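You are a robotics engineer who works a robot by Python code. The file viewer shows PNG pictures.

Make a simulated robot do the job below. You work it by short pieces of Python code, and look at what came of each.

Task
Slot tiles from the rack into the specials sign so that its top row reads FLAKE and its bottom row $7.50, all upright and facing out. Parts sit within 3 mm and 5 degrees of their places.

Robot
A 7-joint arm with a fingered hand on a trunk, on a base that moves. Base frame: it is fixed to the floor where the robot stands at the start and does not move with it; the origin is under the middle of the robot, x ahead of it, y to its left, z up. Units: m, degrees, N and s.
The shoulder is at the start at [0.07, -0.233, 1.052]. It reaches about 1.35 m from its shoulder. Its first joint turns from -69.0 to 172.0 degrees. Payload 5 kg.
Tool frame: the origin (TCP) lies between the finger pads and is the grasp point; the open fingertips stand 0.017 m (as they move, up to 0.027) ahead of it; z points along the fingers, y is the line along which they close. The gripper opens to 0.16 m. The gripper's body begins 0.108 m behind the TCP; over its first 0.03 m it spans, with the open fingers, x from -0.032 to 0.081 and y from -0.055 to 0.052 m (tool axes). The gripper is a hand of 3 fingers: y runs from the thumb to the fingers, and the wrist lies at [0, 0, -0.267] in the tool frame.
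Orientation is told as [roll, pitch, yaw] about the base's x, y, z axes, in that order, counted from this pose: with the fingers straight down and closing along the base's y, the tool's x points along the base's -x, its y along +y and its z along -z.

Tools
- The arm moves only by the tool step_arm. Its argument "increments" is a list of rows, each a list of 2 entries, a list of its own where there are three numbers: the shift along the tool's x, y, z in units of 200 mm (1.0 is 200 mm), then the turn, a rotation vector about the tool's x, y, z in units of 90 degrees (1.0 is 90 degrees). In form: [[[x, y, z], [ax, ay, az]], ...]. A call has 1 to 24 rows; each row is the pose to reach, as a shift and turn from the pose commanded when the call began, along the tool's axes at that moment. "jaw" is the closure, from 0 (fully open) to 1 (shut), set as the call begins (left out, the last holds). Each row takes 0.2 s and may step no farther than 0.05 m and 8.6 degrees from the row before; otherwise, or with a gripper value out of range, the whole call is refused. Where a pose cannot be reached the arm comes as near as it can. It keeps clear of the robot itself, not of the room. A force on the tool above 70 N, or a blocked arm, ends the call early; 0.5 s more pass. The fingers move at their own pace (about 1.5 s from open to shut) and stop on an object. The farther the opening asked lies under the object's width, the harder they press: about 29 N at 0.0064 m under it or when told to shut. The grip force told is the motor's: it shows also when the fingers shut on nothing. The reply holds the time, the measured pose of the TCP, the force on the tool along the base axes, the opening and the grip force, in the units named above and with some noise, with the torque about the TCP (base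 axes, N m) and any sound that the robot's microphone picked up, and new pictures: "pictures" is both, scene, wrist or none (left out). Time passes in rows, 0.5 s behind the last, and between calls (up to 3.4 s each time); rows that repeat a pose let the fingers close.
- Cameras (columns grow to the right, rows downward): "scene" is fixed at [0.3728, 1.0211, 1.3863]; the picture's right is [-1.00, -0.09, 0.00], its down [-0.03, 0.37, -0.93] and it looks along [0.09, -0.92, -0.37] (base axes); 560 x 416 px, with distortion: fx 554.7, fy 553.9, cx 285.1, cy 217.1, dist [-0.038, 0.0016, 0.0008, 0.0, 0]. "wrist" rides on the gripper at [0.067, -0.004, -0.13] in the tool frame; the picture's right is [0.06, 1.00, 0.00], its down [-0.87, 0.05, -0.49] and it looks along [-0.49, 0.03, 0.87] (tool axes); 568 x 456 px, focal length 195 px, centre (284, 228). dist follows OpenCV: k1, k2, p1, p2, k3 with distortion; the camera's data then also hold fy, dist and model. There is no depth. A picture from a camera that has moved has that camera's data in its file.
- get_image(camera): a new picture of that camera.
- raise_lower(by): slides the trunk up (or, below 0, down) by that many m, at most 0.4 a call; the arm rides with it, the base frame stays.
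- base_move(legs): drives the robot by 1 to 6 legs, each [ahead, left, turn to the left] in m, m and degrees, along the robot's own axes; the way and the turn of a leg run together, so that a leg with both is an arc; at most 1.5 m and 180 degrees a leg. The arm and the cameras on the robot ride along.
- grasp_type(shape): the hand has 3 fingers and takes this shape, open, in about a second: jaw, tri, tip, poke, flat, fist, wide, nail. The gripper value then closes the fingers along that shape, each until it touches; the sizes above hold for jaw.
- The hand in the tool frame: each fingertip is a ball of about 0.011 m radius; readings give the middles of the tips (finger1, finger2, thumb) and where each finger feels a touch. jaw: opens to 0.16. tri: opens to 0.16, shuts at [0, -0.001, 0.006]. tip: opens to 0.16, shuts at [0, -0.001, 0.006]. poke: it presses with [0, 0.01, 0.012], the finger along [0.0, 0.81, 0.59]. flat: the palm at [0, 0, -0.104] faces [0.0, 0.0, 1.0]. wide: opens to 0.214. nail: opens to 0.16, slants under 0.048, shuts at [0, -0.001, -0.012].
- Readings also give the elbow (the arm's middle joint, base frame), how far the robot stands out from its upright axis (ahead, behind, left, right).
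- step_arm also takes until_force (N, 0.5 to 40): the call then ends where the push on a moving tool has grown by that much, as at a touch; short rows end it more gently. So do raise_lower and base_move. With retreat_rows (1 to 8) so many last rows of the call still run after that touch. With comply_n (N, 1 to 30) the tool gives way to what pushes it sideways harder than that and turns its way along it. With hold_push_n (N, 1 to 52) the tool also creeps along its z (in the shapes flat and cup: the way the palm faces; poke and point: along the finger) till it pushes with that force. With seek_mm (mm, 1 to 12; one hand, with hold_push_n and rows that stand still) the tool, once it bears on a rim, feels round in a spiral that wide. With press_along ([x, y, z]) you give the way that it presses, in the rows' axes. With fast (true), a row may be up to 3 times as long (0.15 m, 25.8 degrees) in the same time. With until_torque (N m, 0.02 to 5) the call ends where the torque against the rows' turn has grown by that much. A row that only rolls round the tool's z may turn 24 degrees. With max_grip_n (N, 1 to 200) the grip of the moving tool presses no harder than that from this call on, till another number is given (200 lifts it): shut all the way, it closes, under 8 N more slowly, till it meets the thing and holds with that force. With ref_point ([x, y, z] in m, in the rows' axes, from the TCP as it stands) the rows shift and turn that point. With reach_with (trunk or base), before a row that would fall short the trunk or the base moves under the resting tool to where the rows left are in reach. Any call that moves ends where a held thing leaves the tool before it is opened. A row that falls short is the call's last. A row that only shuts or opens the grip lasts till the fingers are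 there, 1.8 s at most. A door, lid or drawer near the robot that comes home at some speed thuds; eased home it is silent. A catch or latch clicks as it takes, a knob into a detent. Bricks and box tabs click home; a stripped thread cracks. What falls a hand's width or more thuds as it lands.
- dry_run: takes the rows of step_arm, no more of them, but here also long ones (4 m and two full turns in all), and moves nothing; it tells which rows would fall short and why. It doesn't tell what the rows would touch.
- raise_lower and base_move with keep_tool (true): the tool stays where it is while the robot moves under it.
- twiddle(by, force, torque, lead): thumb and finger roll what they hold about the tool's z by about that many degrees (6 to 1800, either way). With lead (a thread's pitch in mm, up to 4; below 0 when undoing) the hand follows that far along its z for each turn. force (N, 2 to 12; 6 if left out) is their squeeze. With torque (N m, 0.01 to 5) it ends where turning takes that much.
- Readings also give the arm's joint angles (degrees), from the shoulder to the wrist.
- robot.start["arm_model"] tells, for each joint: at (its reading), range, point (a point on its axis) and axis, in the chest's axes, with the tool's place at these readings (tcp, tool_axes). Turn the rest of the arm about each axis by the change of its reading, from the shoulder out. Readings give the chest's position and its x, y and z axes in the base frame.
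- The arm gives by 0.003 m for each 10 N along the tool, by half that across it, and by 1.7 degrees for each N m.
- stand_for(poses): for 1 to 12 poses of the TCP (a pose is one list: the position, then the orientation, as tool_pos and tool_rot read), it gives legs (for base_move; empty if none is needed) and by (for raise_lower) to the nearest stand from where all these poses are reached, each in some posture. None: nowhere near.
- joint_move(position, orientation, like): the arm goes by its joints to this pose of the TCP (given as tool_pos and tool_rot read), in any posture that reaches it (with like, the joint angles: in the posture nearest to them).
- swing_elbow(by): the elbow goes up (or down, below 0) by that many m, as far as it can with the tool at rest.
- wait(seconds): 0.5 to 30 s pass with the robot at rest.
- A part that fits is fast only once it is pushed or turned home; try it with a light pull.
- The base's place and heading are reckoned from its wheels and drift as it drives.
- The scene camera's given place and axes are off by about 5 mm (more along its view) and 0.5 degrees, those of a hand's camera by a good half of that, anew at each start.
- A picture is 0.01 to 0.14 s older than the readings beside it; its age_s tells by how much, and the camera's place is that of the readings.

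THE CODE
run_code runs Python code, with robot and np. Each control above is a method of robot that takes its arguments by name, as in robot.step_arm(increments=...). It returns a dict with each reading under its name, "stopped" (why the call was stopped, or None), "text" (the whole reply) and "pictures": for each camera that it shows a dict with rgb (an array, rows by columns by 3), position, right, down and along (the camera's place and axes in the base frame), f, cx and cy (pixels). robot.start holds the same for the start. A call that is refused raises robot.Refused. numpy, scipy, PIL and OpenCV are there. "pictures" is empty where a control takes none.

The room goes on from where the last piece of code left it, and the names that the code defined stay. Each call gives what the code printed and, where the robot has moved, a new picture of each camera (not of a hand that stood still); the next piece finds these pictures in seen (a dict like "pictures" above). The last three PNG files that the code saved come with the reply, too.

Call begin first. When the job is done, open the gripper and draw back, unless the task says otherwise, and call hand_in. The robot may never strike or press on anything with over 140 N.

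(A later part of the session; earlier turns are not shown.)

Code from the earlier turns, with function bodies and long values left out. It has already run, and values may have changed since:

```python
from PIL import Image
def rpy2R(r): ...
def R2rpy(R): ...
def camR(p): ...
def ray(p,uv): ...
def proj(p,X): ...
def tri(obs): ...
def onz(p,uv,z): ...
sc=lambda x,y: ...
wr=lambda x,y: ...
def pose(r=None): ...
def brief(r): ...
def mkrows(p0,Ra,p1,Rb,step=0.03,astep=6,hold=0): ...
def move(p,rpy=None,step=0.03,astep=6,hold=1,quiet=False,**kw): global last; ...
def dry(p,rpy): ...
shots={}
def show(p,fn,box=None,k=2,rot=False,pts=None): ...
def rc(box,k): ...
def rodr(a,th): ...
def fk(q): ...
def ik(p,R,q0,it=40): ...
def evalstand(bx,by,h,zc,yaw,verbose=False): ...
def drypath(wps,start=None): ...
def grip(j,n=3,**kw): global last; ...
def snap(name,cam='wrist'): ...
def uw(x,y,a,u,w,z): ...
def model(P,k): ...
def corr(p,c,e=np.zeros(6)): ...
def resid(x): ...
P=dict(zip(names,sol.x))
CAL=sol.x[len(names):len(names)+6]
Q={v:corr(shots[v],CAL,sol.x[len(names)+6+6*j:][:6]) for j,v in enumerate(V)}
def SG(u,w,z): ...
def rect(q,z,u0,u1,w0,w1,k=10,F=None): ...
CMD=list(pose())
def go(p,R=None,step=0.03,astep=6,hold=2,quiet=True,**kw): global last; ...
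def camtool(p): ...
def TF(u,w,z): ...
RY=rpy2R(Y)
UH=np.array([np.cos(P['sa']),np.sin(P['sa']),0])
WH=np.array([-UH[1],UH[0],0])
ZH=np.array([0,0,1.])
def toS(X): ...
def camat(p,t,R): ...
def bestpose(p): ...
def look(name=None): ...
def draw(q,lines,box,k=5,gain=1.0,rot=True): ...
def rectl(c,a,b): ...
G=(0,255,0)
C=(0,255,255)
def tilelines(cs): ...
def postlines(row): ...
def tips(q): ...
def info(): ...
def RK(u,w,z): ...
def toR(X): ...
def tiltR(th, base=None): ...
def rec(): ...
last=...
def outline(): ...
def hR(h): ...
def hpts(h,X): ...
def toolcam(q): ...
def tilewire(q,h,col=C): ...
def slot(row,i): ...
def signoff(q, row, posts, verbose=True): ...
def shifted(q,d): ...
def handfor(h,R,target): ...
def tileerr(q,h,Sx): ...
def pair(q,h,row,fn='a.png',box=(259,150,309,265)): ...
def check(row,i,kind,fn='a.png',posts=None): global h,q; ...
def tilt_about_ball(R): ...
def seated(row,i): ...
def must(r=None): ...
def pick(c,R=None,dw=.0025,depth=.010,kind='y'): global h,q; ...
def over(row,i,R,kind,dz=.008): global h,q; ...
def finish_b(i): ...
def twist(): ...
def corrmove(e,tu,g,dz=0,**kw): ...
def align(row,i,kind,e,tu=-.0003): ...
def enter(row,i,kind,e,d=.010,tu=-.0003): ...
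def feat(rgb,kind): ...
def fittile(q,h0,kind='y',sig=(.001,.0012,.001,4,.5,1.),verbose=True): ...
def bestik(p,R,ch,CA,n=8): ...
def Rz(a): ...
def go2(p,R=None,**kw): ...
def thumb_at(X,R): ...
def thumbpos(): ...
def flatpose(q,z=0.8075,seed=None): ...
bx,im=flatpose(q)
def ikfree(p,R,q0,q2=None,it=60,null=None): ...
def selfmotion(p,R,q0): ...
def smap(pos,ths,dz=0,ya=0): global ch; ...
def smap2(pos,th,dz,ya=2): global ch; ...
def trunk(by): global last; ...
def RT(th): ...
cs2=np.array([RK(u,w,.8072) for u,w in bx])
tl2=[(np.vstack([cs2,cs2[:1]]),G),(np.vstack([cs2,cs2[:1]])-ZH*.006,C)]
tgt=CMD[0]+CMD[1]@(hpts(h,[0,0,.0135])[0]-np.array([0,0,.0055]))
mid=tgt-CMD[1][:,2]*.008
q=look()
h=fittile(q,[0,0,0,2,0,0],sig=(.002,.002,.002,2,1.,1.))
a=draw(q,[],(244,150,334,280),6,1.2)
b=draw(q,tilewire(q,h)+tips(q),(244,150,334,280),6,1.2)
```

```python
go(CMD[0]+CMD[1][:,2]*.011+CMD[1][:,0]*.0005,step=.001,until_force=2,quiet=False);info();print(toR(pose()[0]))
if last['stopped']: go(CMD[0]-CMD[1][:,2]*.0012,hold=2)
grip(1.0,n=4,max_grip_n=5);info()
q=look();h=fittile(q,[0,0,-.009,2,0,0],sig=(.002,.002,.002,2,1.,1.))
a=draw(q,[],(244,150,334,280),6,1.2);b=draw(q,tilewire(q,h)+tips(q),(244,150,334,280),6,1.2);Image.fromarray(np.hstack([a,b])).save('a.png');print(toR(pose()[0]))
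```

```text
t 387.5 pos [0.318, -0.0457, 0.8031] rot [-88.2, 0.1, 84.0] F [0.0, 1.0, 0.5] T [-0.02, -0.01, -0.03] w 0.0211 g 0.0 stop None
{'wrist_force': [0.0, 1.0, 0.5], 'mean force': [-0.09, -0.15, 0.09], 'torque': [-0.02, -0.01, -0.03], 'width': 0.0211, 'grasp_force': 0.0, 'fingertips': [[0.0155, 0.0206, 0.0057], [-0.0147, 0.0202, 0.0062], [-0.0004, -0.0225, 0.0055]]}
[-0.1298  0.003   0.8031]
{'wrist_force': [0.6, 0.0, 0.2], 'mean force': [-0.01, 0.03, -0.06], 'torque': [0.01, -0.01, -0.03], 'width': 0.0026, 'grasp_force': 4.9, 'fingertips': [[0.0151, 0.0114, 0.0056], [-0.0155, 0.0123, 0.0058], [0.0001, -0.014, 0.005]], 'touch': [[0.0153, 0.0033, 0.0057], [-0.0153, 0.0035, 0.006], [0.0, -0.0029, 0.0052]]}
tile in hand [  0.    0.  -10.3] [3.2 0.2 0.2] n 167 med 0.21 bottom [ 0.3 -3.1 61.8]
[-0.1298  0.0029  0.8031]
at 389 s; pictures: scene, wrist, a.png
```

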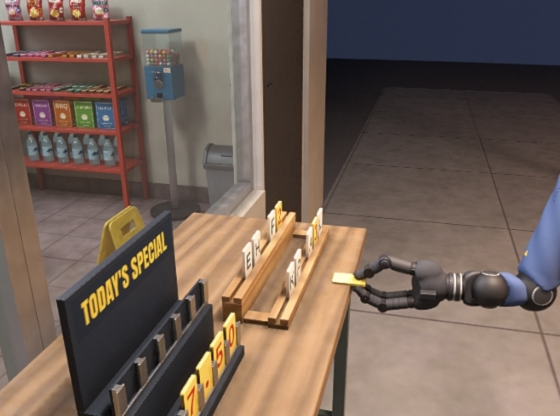

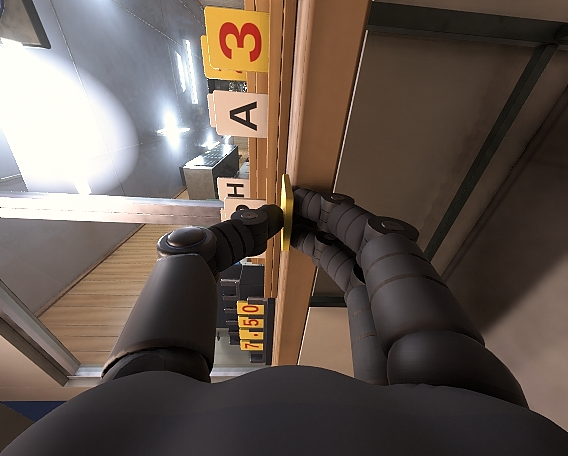

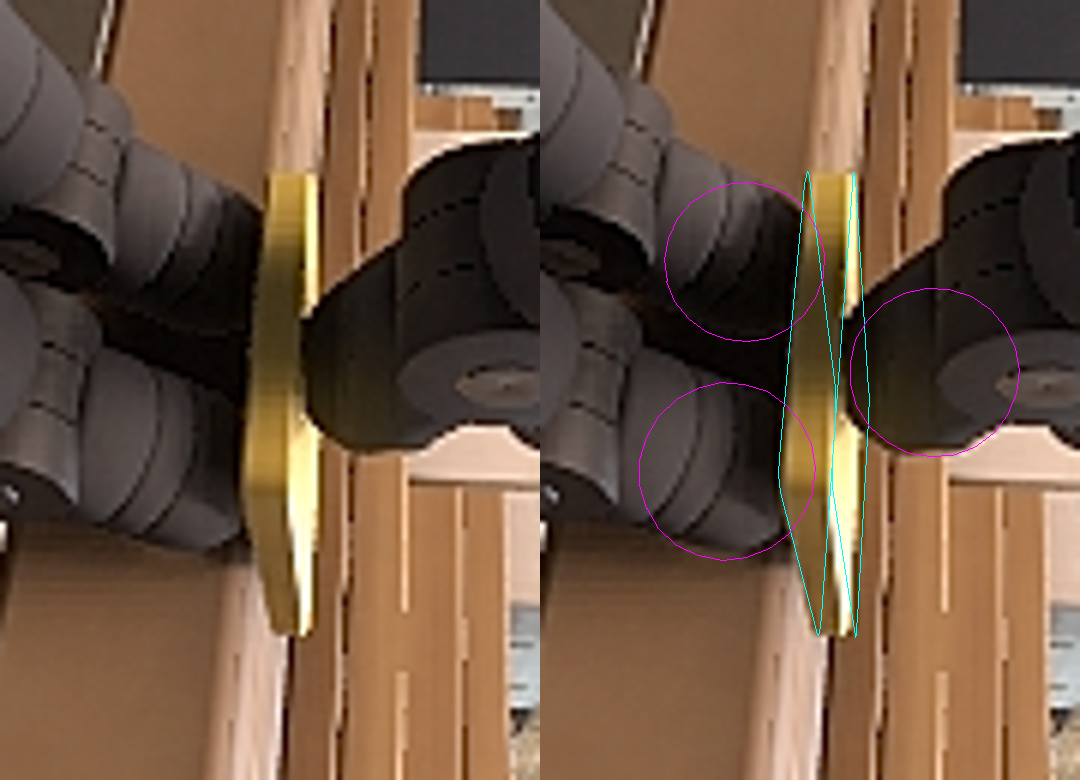

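```python
go(CMD[0]+ZH*.008-UH*.001,step=.001,hold=3);must();info()
q=look();h=fittile(q,h)
assert h[2]<-.008 and abs(h[3])<10
go(RK(-.130,0.003,.835),RT(86),step=.003,astep=1);must()
go(RK(-.11,0.003,.865),RT(78),step=.004,astep=2);must()
go(RK(-.10,0.003,.885),RT(70),step=.004,astep=2);must();print(last['joint angles'])
q=look();h=fittile(q,h)
trunk(.14);must()
go(RK(-.09,0.003,.91),RT(45),step=.005,astep=2.5);must();print(last['joint angles'])
trunk(.15);must()
go(RK(-.06,0.003,.96),RY,step=.006,astep=2.5,hold=3);must();print(last['joint angles']);info()
q=look();h=fittile(q,h);pair(q,h,'b')
show(snap('tmp','scene'),'b.png',box=(280,170,370,280),k=6)
```

```text
{'wrist_force': [-0.4, 0.5, 0.7], 'mean force': [-0.11, 0.2, -0.13], 'torque': [0.02, -0.01, 0.02], 'width': 0.0026, 'grasp_force': 5.1, 'fingertips': [[0.0151, 0.0114, 0.0056], [-0.0155, 0.0123, 0.0058], [0.0001, -0.014, 0.005]], 'touch': [[0.015, 0.0032, 0.0064], [-0.015, 0.0028, 0.0055], [0.0007, -0.0026, 0.0051]]}
tile in hand [  0.   -0.2 -11.1] [2.9 0.4 0.8] n 159 med 0.25 bottom [ 0.4 -3.  61. ]
[20.2, 141.4, -123.8, 129.4, 68.4, -18.7, -74.5]
tile in hand [  0.3  -0.3 -10.9] [3.  0.4 0.7] n 157 med 0.31 bottom [ 0.7 -3.2 61.2]
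trunk [-0.572, 0.368] [33.4, 127.1, -134.1, 124.4, 74.3, -23.4, -86.2] [-0.0989  0.0044  0.8841] None
[6.4, 138.1, -111.6, 124.5, 45.2, -12.9, -55.4]
trunk [-0.722, 0.218] [12.5, 121.8, -116.0, 119.0, 48.5, -22.2, -61.8] [-0.0903  0.0019  0.9097] None
[-11.1, 132.0, -84.7, 104.5, 8.1, 26.6, -32.5]
{'wrist_force': [-0.5, 0.7, -0.3], 'mean force': [-0.12, -0.33, -0.17], 'torque': [0.0, 0.03, 0.01], 'width': 0.0013, 'grasp_force': 4.6, 'fingertips': [[0.0147, 0.0121, 0.0057], [-0.0143, 0.0123, 0.0078], [-0.0005, -0.0137, 0.0058]], 'touch': [[0.0147, 0.0031, 0.0062], [-0.0157, 0.0033, 0.006], [-0.0002, -0.0029, 0.0054]]}
tile in hand [  0.7  -0.1 -10.6] [3.7 0.4 0. ] n 160 med 0.24 bottom [ 1.1 -3.7 61.5]
at 412 s; pictures: scene, wrist, a.png, b.png
```

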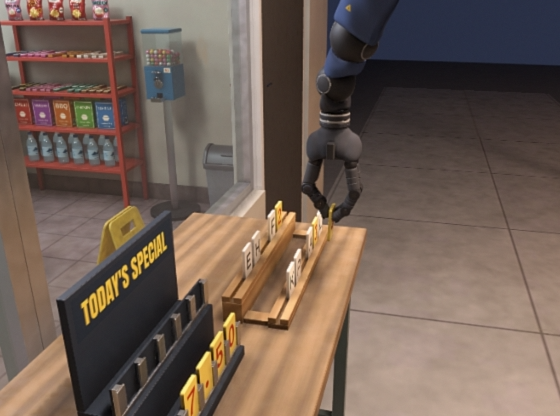

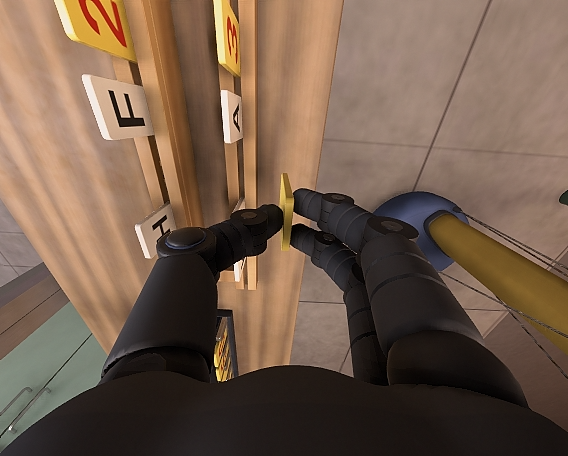

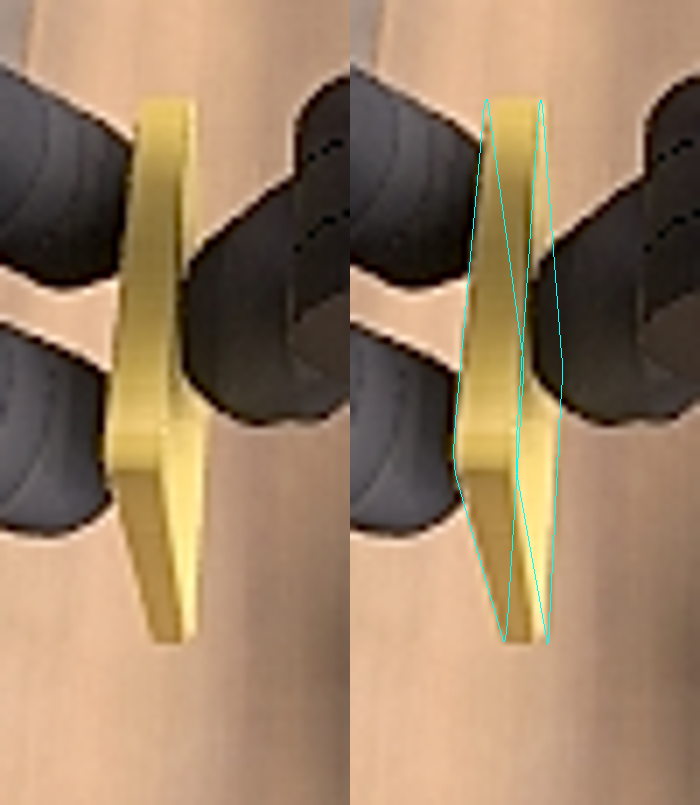

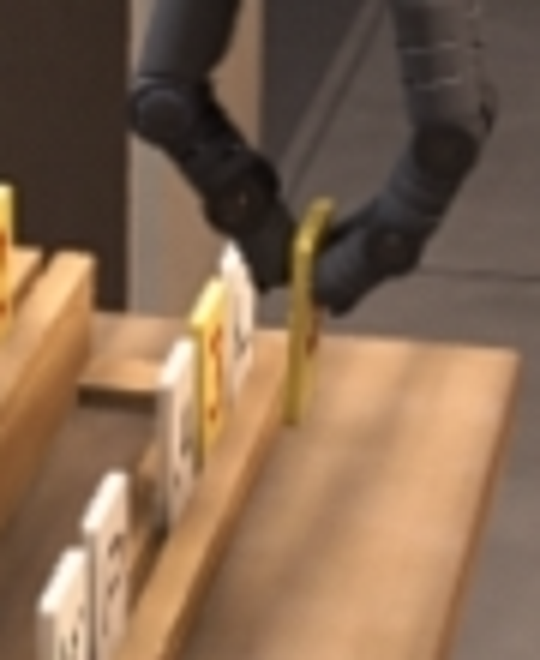

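```python
go(RK(-.05,0.003,1.01),RY,step=.01);must()
go(SG(-.11,0.0,1.03),RY,step=.02);must()
Rs=rpy2R([0,0,15]);pp=np.array([0.50,0.50,1.16])
drypath([(pp,[0,0,15])]);print(last['joint angles'])
def face(q,o,ex,ez,k=8):
    F=lambda a,b,z:(o[:,None]+np.outer(ez,a)+np.outer(ex,b))
    return rect(q,0,-0.08,0.008,-0.03,0.03,k=k,F=F)[:704,:480]
refs=[]
for n in ('r3','r4'):
    q_=corr(shots[n],CAL);X,_=tri([(corr(shots['r3'],CAL),rc((84,60,484,300),3)(684,376)),(corr(shots['r4'],CAL),rc((84,60,484,300),3)(283,377))]);print(X)
    refs.append(face(q_,X,WH,ZH))
refs.append(face(Q['v7'],model(P,'T$')-UH*.003,WH,ZH))
Image.fromarray(np.hstack(refs)).save('a.png')
```

```text
every row is in reach
fingertips at the last pose, as now bent (base frame): [[0.481, 0.507, 1.152], [0.51, 0.514, 1.152], [0.502, 0.486, 1.154]]
[-12.6, 133.7, -26.5, 115.7, -35.5, 22.6, -8.1]
[ 0.4409 -0.074   0.8792]
[ 0.4409 -0.074   0.8792]
at 419 s; pictures: scene, wrist, a.png
```

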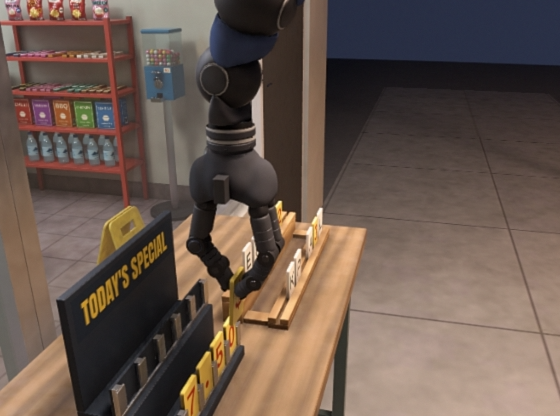

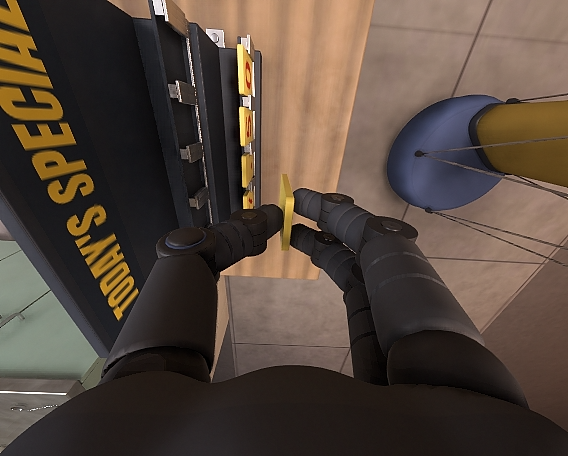

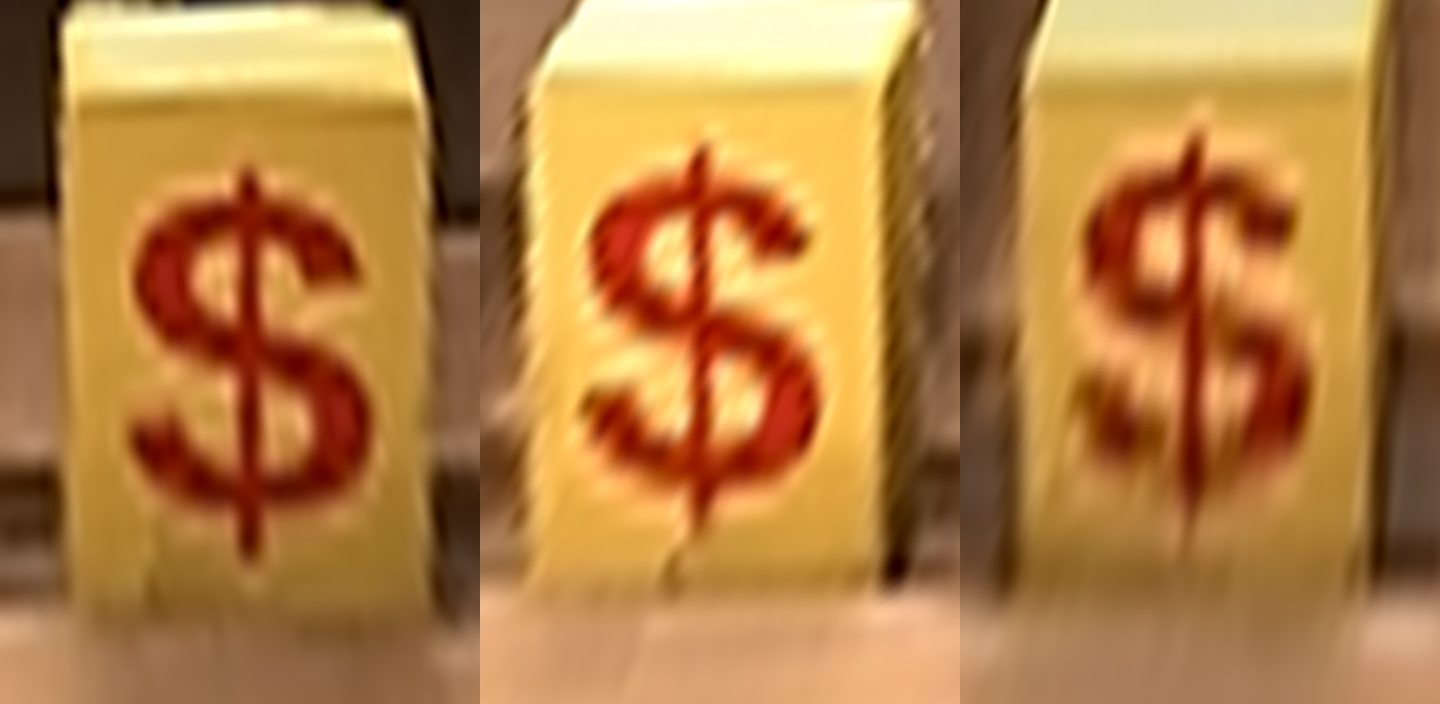

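```python
go((0.51,0.47,1.12),[0,0,20],step=.01,astep=3,hold=3);must()
p=snap('tmp','scene');t_,R_=pose();o=t_+R_@hpts(h,[0,.003,0])[0]
Rt=R_@hR(h);a=face(p,o,Rt[:,0]*np.sign(Rt[:,0]@np.cross(ZH,-Rt[:,1])),-Rt[:,2],8)
Image.fromarray(np.hstack([a,refs[0]])).save('a.png')
```

```text
at 424 s; pictures: scene, wrist, a.png
```

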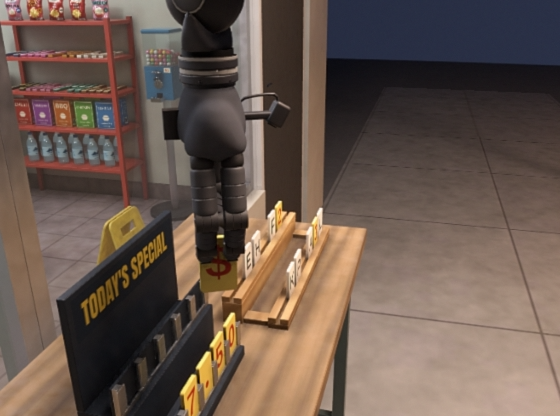

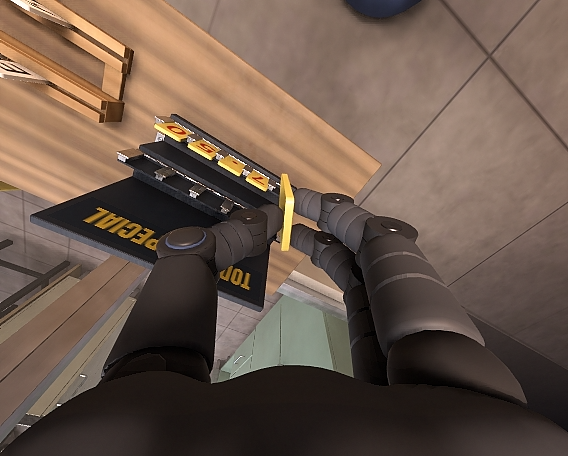

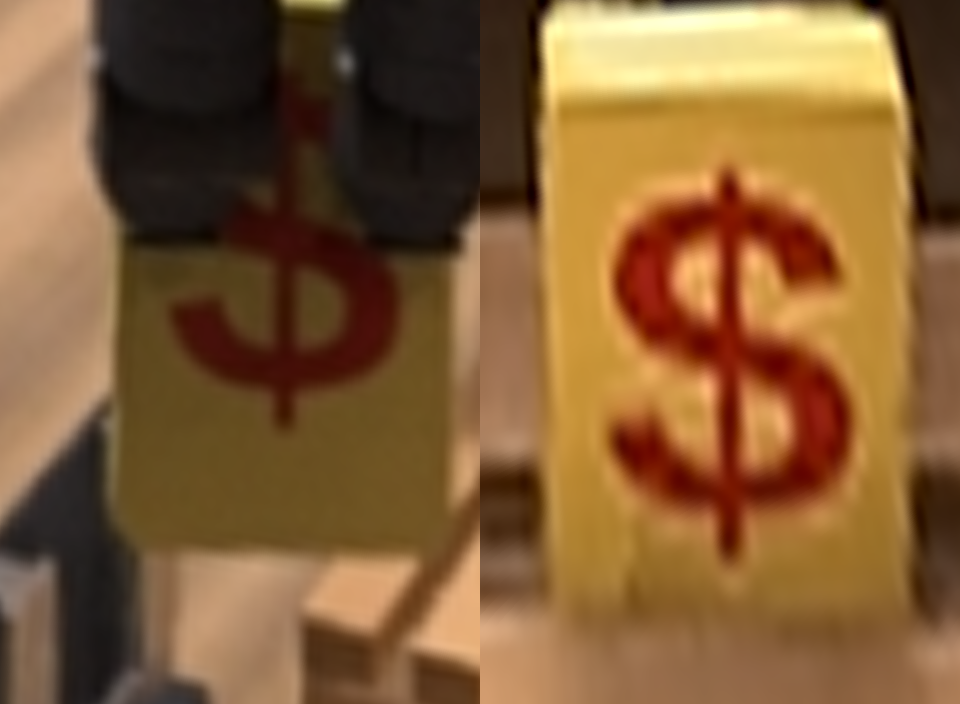

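```python
go(SG(-.075,.11,1.04),RY,step=.01,astep=3);must()
q=look();h=fittile(q,h)
e=over('b',0,RY,'y',dz=.009);e=align('b',0,'y',e)
```

```text
tile in hand [ 0.1  0.1 -9.3] [ 4.3 -0.1  1.1] n 166 med 0.42 bottom [ 0.  -4.2 62.7]
posts [(1.0, 1.4, 0.0, 3.5), (2.0, 1.3, -0.3, 5.1)] -> 1.3 -0.2
tile in hand [-0.4  0.2 -8.6] [ 3.9 -0.3  1.4] n 162 med 0.51 bottom [-0.7 -3.7 63.5]
bottom err u,w,z mm [-2.9  1.1  9.9] ends u [-3.4 -2.3] lean u,w deg [3.9 0.4]
posts [(1.0, 0.3, -0.7, 3.6), (2.0, 0.0, -0.8, 5.2)] -> 0.1 -0.8
tile in hand [-0.5  0.4 -8.2] [ 3.7 -0.3  1.3] n 162 med 0.47 bottom [-0.8 -3.4 63.8]
bottom err u,w,z mm [-0.9  0.6  8.6] ends u [-0.9 -0.9] lean u,w deg [3.6 0.5]
at 434 s; pictures: scene, wrist, a.png
```

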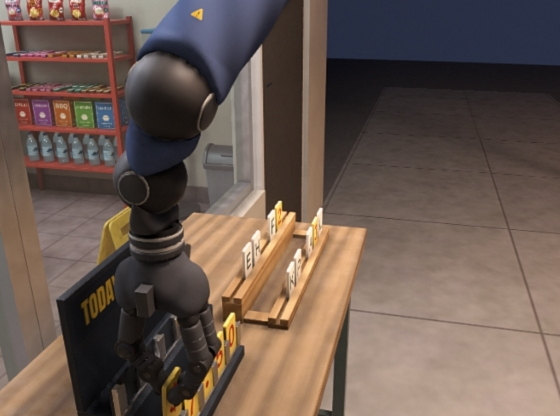

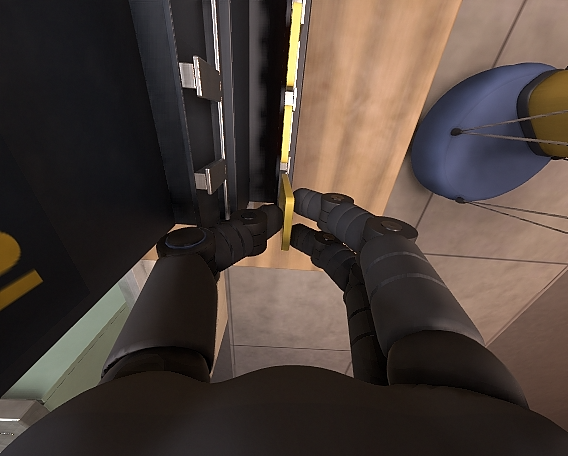

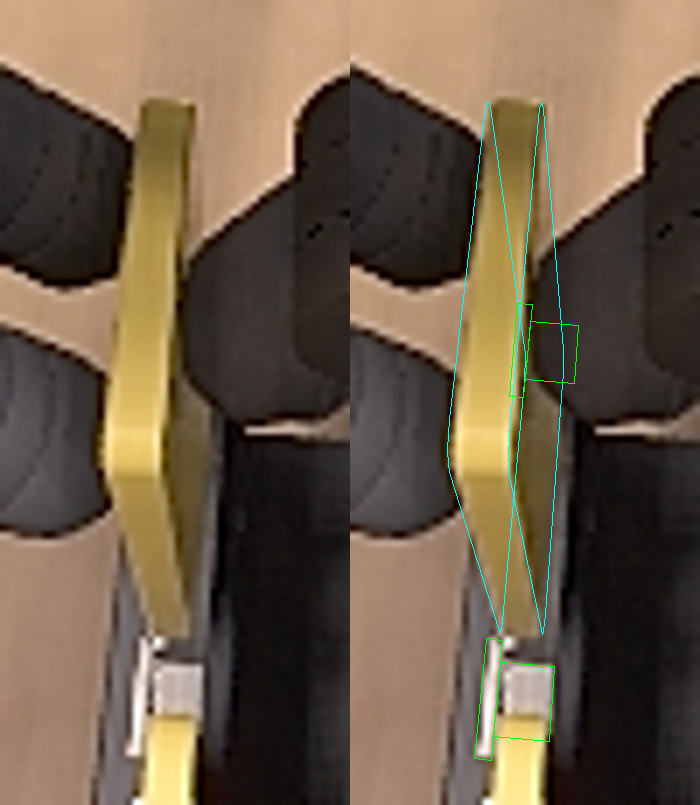

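```python
e=enter('b',0,'y',e,d=.012)
```

```text
t 437.0 pos [0.5706, 0.4934, 0.9177] rot [0.1, -0.2, 83.4] F [-0.5, 0.3, -0.2] T [-0.02, 0.01, 0.02] w 0.0014 g 5.1 stop None
[-0.22, 0.07, -0.08]
posts [(1.0, 1.0, -0.3, 3.7), (2.0, 0.8, -0.3, 5.0)] -> 0.9 -0.3
tile in hand [-1.3  0.3 -7.2] [ 4.9 -1.1  1.2] n 157 med 0.29 bottom [-2.4 -4.8 64.8]
bottom err u,w,z mm [  0.8   1.9 -12.8] ends u [0.9 0.8] lean u,w deg [4.8 1.3]
at 437 s; pictures: scene, wrist, b.png
```

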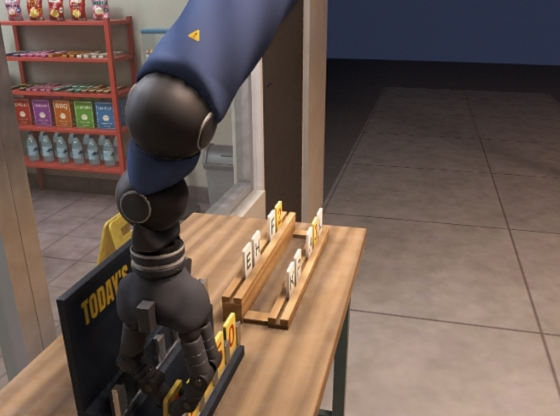

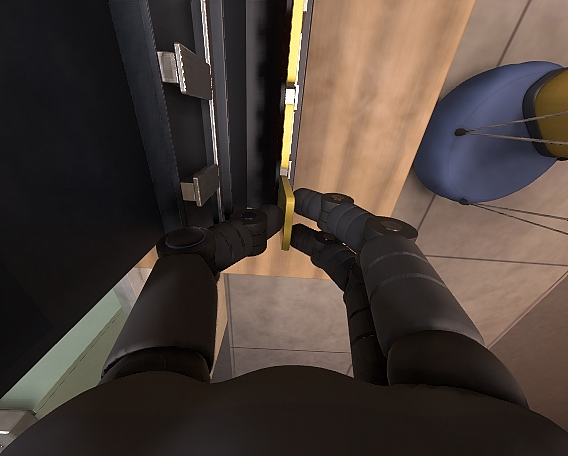

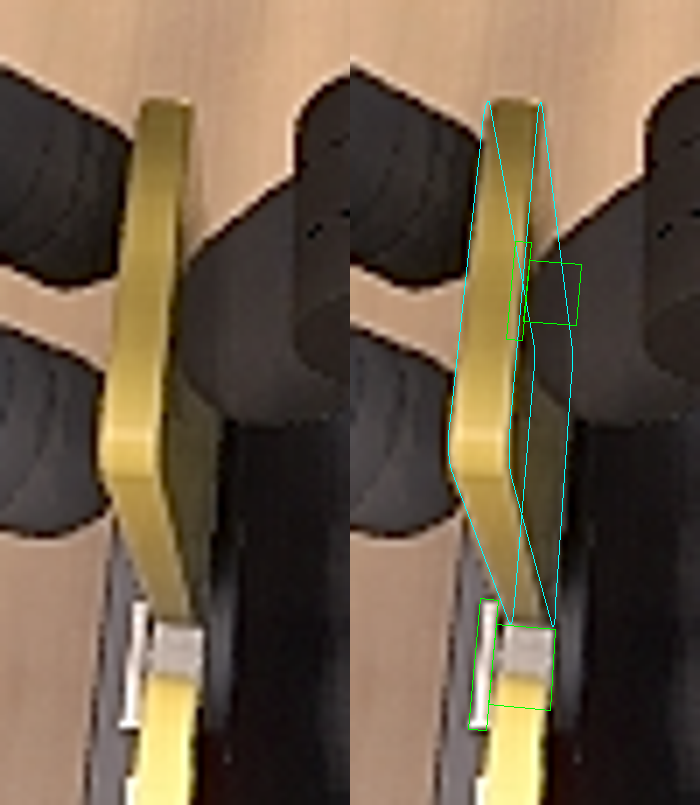

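```python
finish_b(0)
go(SG(-.10,.06,1.03),RY,hold=2);print(last['joint angles'])
show(snap('tmp','scene'),'c.png',box=(145,296,255,416),k=4)
RF=Rz(180)@RY
ch=np.array(last['chest position']);CA=np.array(last['chest axes']).T;qs=np.array(last['joint angles'])
for name,pos,R in [('slot0',slot('t',0)+ZH*.05,tiltR(13,RF)),('slot0 hi',slot('t',0)+ZH*.1,tiltR(10,RF)),('slot4',slot('t',4)+ZH*.05,tiltR(13,RF)),('L',model(P,'TL'),RF),('K',model(P,'TK'),RF)]:
    o=selfmotion(pos,R,qs+[0,0,0,0,0,0,178]);print(name,[(round(a),round(m),round(q_[6])) for a,m,q_ in sorted(o,key=lambda x:x[0]) if m>0][::5])
```

```text
t 438.8 pos [0.5709, 0.4929, 0.9099] rot [-0.1, -0.2, 82.3] F [0.8, 0.2, -0.3] T [-0.05, -0.03, 0.02] w 0.0015 g 4.7 stop None
t 441.4 pos [0.5715, 0.4937, 0.9057] rot [-5.8, -0.3, 82.6] F [-1.0, 0.1, 0.1] T [0.04, 0.04, -0.02] w 0.0017 g 5.5 stop stopped in row 5: the force on the tool changed by as much as was asked; the commanded pose now lies on the row's line, as far along as the tool got
['mean force: [0.08, -0.02, -0.01]']
[-18.5, 132.3, -16.7, 113.4, -39.4, 22.4, -4.2]
slot0 [(41, 0, 172), (53, 5, 167), (62, 8, 164), (69, 8, 163), (74, 4, 161)]
slot0 hi [(39, 1, 171), (51, 6, 166), (61, 9, 163), (69, 5, 161)]
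slot4 [(5, 0, 172), (11, 3, 169), (17, 7, 165), (24, 10, 162), (31, 13, 159), (43, 18, 154), (55, 23, 149), (64, 17, 147), (70, 11, 145), (75, 6, 144), (79, 3, 143)]
L [(-35, 0, 172), (-26, 8, 164), (-18, 16, 156), (-10, 24, 148), (-2, 33, 139)]
K [(-29, 1, 171), (-24, 3, 169), (-18, 7, 165), (-13, 10, 162), (-6, 13, 159), (-2, 16, 156), (5, 20, 152), (9, 22, 150), (15, 25, 146), (24, 27, 141), (33, 30, 136), (43, 31, 132), (52, 24, 128), (61, 15, 125), (70, 7, 123)]
at 447 s; pictures: scene, wrist, c.png
```

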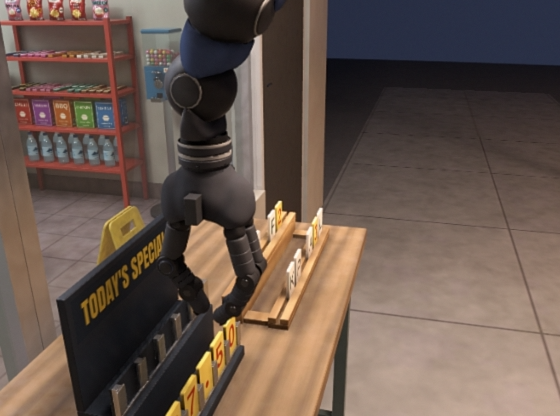

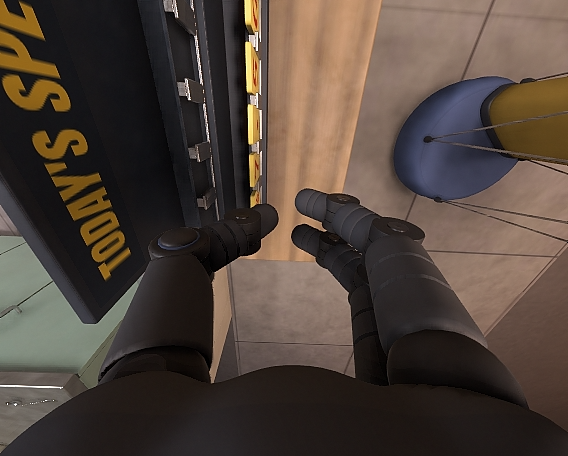

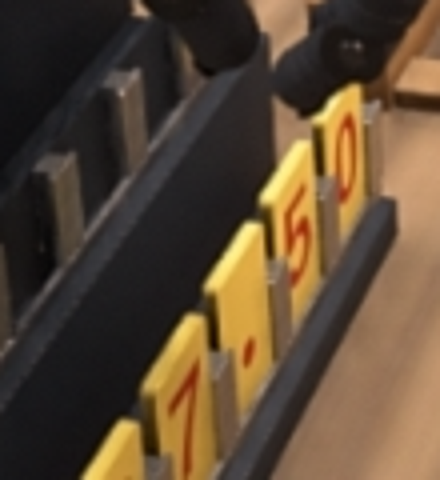

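```python
RV=Rz(-90)@RY
go(SG(-.14,.0,1.03),RV,astep=7,jaw=0.0)
go(SG(-.13,.0,0.96),tiltR(30,RV),hold=3);q=look('bot')
def front(q,u,z0,z1,k=4):
    F=lambda a,b,z:SG(np.full(a.size,u),b,a)
    return rect(q,0,z0,z1,-.16,.16,k=k,F=F)
Image.fromarray(front(q,P['ub']-.003,.80,.91)).save('a.png')
go(SG(-.14,-.05,1.03),RV,jaw=0.83)
go(RK(0.03,.12,1.03),RV);go(RK(0.03,.12,1.03),RF if False else Rz(-89)@RV,astep=7);go(RK(0.03,.12,1.03),RF);print(last['joint angles'])
drypath([(SG(-.03,-.11,1.04),R2rpy(tiltR(10,RF))),(SG(-.01,-.112,.98),R2rpy(tiltR(13,RF))),(SG(-.03,-.11,1.04),R2rpy(tiltR(10,RF))),(SG(-.03,0,1.04),R2rpy(tiltR(10,RF))),(SG(-.03,0.056,1.04),R2rpy(tiltR(10,RF))),(SG(-.03,.112,1.04),R2rpy(tiltR(10,RF))),(SG(-.01,.112,.98),R2rpy(tiltR(13,RF)))])
```

```text
[29.4, 124.6, -65.1, 100.8, -54.5, 23.4, 132.3]
every row is in reach
fingertips at the last pose, as now bent (base frame): [[0.647, 0.498, 0.977], [0.643, 0.469, 0.978], [0.598, 0.49, 0.968]]
at 460 s; pictures: scene, wrist, a.png
```

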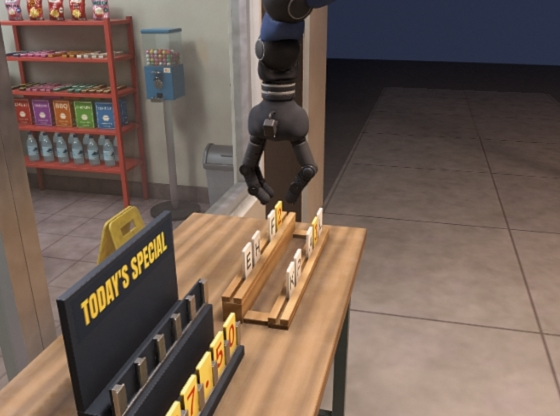

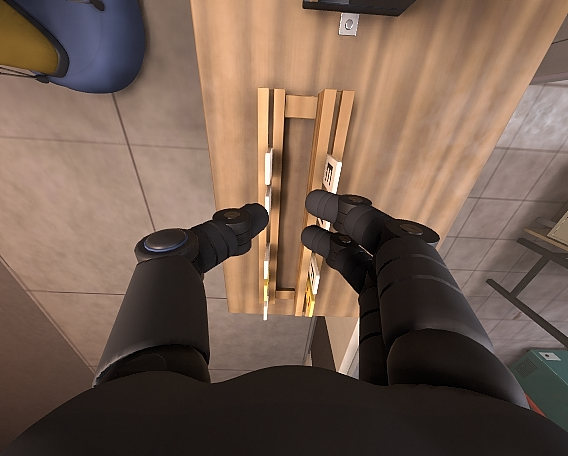

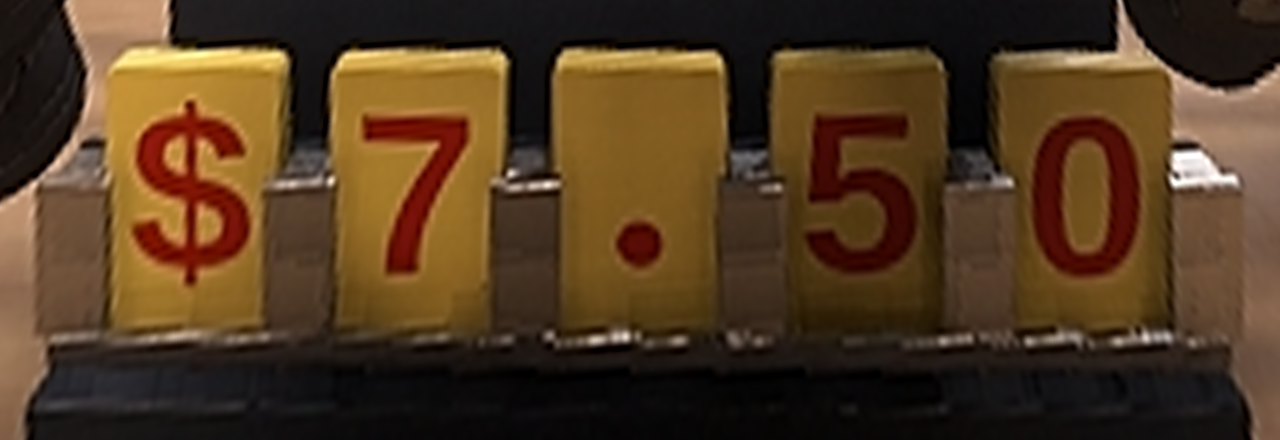

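```python
SAFE=1.03
pick('E',RF,dw=.0015,depth=.011,kind='w');print(last['joint angles'])
pair(q,h,'t')
```

```text
{'wrist_force': [1.1, -1.0, -0.1], 'mean force': [0.22, -0.04, 0.03], 'torque': [0.0, -0.04, -0.01], 'width': 0.001, 'grasp_force': 5.5, 'fingertips': [[0.015, 0.0121, 0.0065], [-0.0153, 0.0113, 0.007], [0.0, -0.0125, 0.0049]], 'touch': [[0.015, 0.0028, 0.0075], [-0.0148, 0.0028, 0.0072], [0.0002, -0.003, 0.0037]]}
w 0.001 5.0
tile in hand [  0.7   0.1 -11.7] [-0.4 -0.  -0.5] n 170 med 0.25 bottom [ 0.7  0.5 60.5]
[23.7, 120.2, -58.9, 91.9, -57.0, 26.0, 129.5]
at 472 s; pictures: scene, wrist, a.png
```

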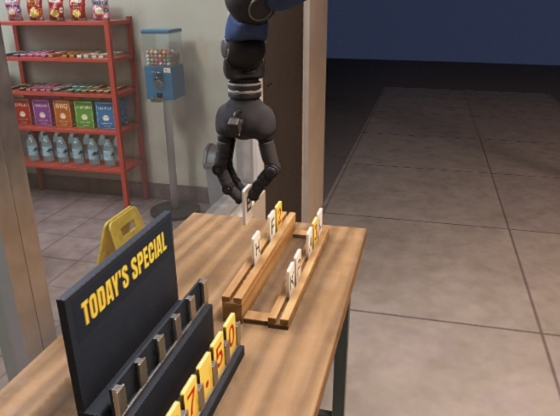

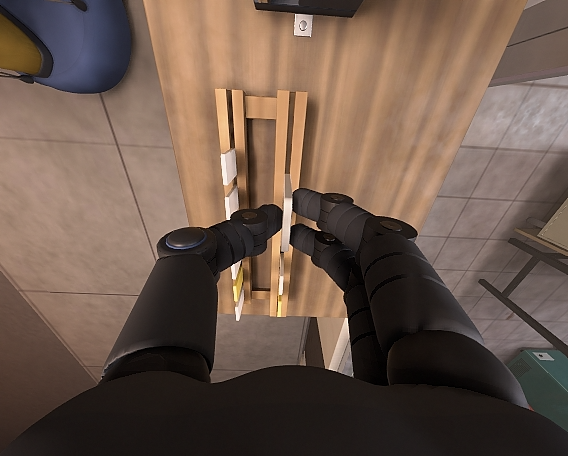

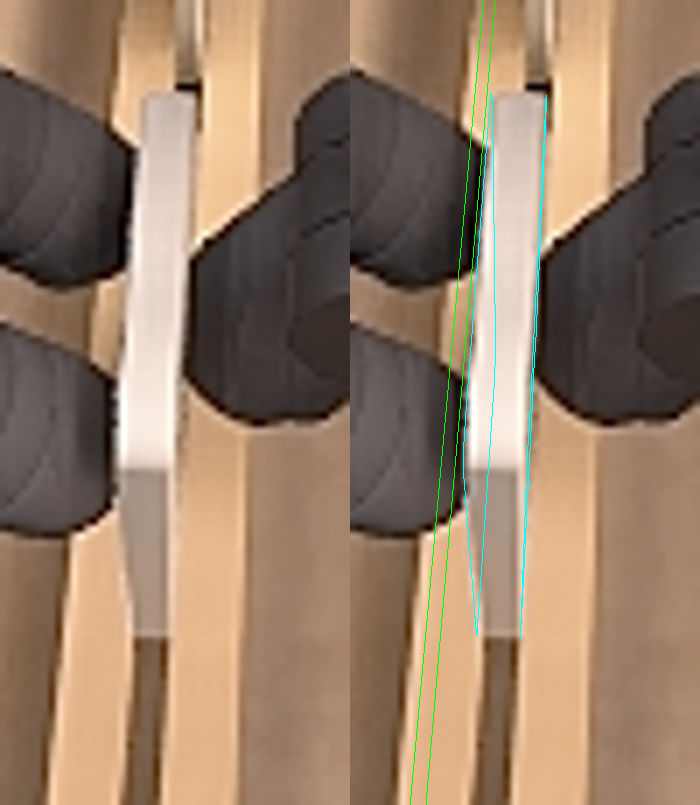

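```python
def clearance(q=None):
    t,R=(q['t'],q['R']) if q else CMD
    return round((P['ubo']-toS(t+R@[0,.0505,-.045])[0]-.0115)*1000,1)
def check(row,i,kind,fn='a.png',posts=None):
    global q,h
    posts=posts or ([k for k in (i+1,i+2) if k<=5] if row=='b' else [k for k in (i,i-1) if k>=0])
    q=look();d=signoff(q,row,posts);q=shifted(q,d)
    h0=h.copy();h0[[0,2,4]]=HF[[0,2,4]]
    h=fittile(q,h0,kind,sig=(.0006,.001,.0005,4,.3,1.));e=tileerr(q,h,slot(row,i));pair(q,h,row,fn);print('knuckle gap',clearance(q));return e
def over_t(i,th):
    global HF
    HF=h.copy();R=tiltR(th,RF);Sx=slot('t',i)
    go(handfor(h,R,SG(-.03,-.2,.968)),R,step=.02,astep=3,hold=0);must()
    go(handfor(h,R,Sx+ZH*.028-UH*.02),R,step=.02,hold=1);must()
    go(handfor(h,R,Sx+ZH*.014-UH*.002),R,step=.004,hold=0,until_force=3);must()
    go(handfor(h,R,Sx+ZH*.010),R,step=.002,hold=3,until_force=3);must();print(last['joint angles'])
    return check('t',i,'w')
e=over_t(4,9)
show(snap('tmp','scene'),'b.png',box=(130,190,250,330),k=5)
```

```text
[19.9, 110.4, -38.2, 105.0, -64.0, 6.2, 149.2]
posts [(4.0, 0.7, -0.2, 6.9), (3.0, 0.8, 0.2, 7.1)] -> 0.7 0.0
tile in hand [  0.8   0.1 -11.9] [ 0.2  0.1 -0.5] n 167 med 0.19 bottom [ 0.9 -0.1 60.3]
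bottom err u,w,z mm [-3.5 -0.3 10.6] ends u [-3.6 -3.4] lean u,w deg [ 8.8 -0. ]
knuckle gap 7.7
at 478 s; pictures: scene, wrist, a.png, b.png
```

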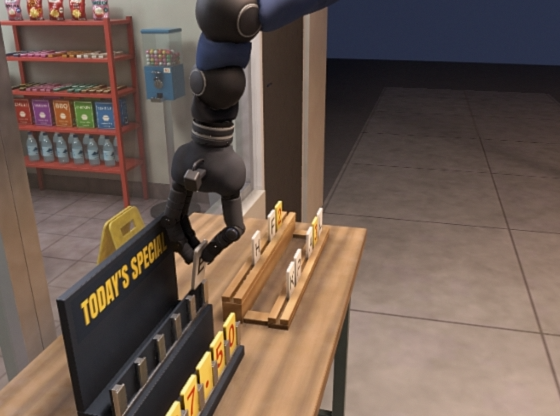

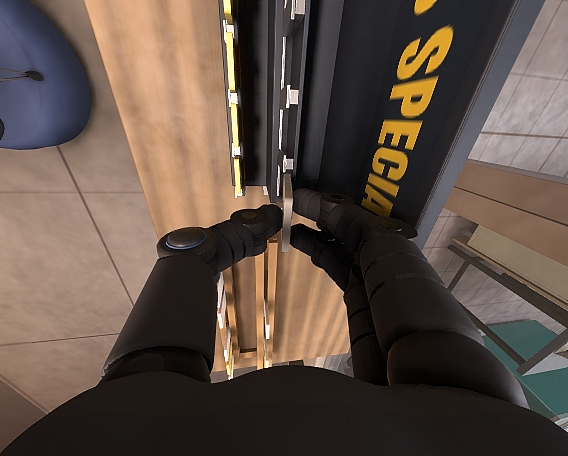

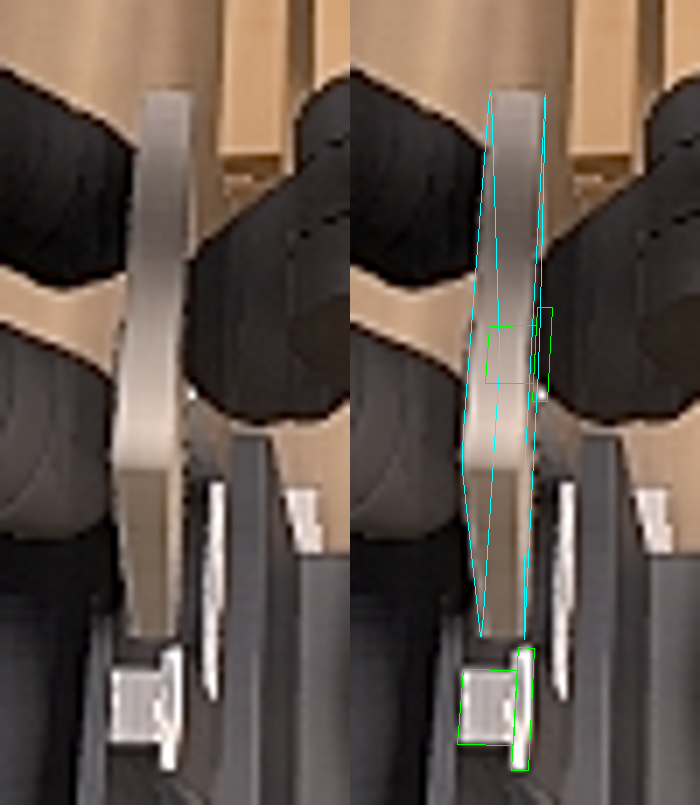

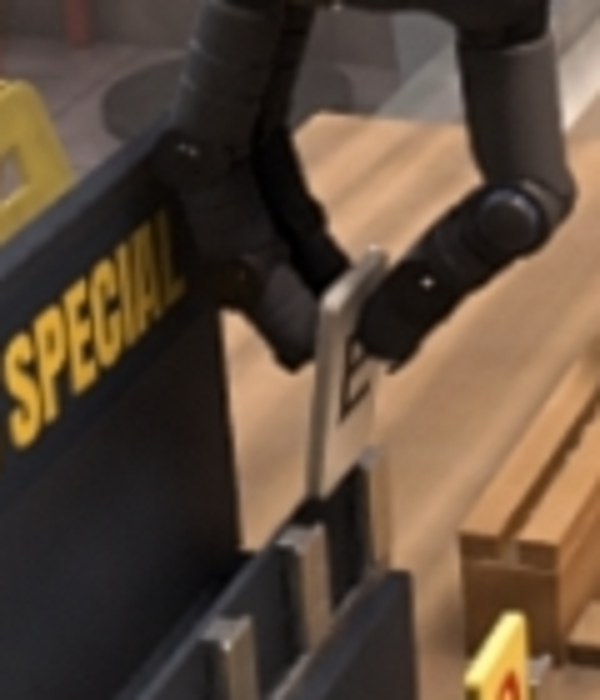

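```python
def axis(): return q['R']@hR(h)@np.array([0,0,1.])
def mouth(e):
    a=axis();return np.array([e[0]+e[2]*(a@UH)/-a[2],e[1]+e[2]*(a@WH)/-a[2],e[2]])
def align_t(i,e,tu=-.0004):
    for k in range(3):
        m=mouth(e)
        if k and abs(m[0]-tu)<.0006 and abs(m[1])<.0007 and abs(twist())<.015: break
        corrmove(m,tu,.85,dz=min(0,.008-m[2]),hold=3);must();e=check('t',i,'w')
    print('at mouth',(mouth(e)*1000).round(1));return e
def enter_t(i,e,d=.006,tu=-.0004):
    m=mouth(e);a=axis()
    go(CMD[0]-(m[0]-tu)*UH*.5-m[1]*WH*.5+a*(e[2]+d)/-a[2],step=.0015,until_force=2.5,quiet=False);print(last.get('mean force'),last.get('touch'))
    return check('t',i,'w','b.png')
e=align_t(4,e);e=enter_t(4,e)
```

```text
posts [(4.0, 0.9, 0.0, 7.8), (3.0, 1.0, 0.4, 7.1)] -> 1.0 0.2
tile in hand [  0.7   0.  -11.9] [ 0.3  0.1 -0.4] n 168 med 0.21 bottom [ 0.8 -0.2 60.3]
bottom err u,w,z mm [-2.3 -0.4  8.4] ends u [-2.3 -2.3] lean u,w deg [ 8.7 -0. ]
knuckle gap 6.4
posts [(4.0, 0.9, 0.1, 6.4), (3.0, 0.8, 0.3, 6.9)] -> 0.8 0.2
tile in hand [  0.7   0.1 -11.8] [ 0.2  0.1 -0.4] n 161 med 0.16 bottom [ 0.7 -0.1 60.4]
bottom err u,w,z mm [-1.6 -0.1  7.3] ends u [-1.7 -1.6] lean u,w deg [ 8.8 -0.1]
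knuckle gap 5.9
at mouth [-0.5 -0.1  7.3]
t 482.1 pos [0.5909, 0.2644, 0.994] rot [9.0, -0.1, -98.3] F [-1.1, 0.5, -0.4] T [0.0, 0.02, 0.01] w 0.001 g 5.3 stop None
[-0.02, 0.1, 0.23] [[0.0159, 0.0028, 0.0071], [-0.0153, 0.0034, 0.0077], [0.0003, -0.0029, 0.0045]]
posts [(4.0, 1.1, 0.2, 7.0), (3.0, 1.3, 0.6, 7.0)] -> 1.2 0.4
tile in hand [  0.1   0.1 -11.4] [-0.3 -0.7 -0.6] n 166 med 0.25 bottom [-0.5  0.4 60.7]
bottom err u,w,z mm [ 1.2 -1.4 -6.5] ends u [1.1 1.2] lean u,w deg [ 9.3 -0.8]
knuckle gap 3.7
at 482 s; pictures: scene, wrist, a.png, b.png
```

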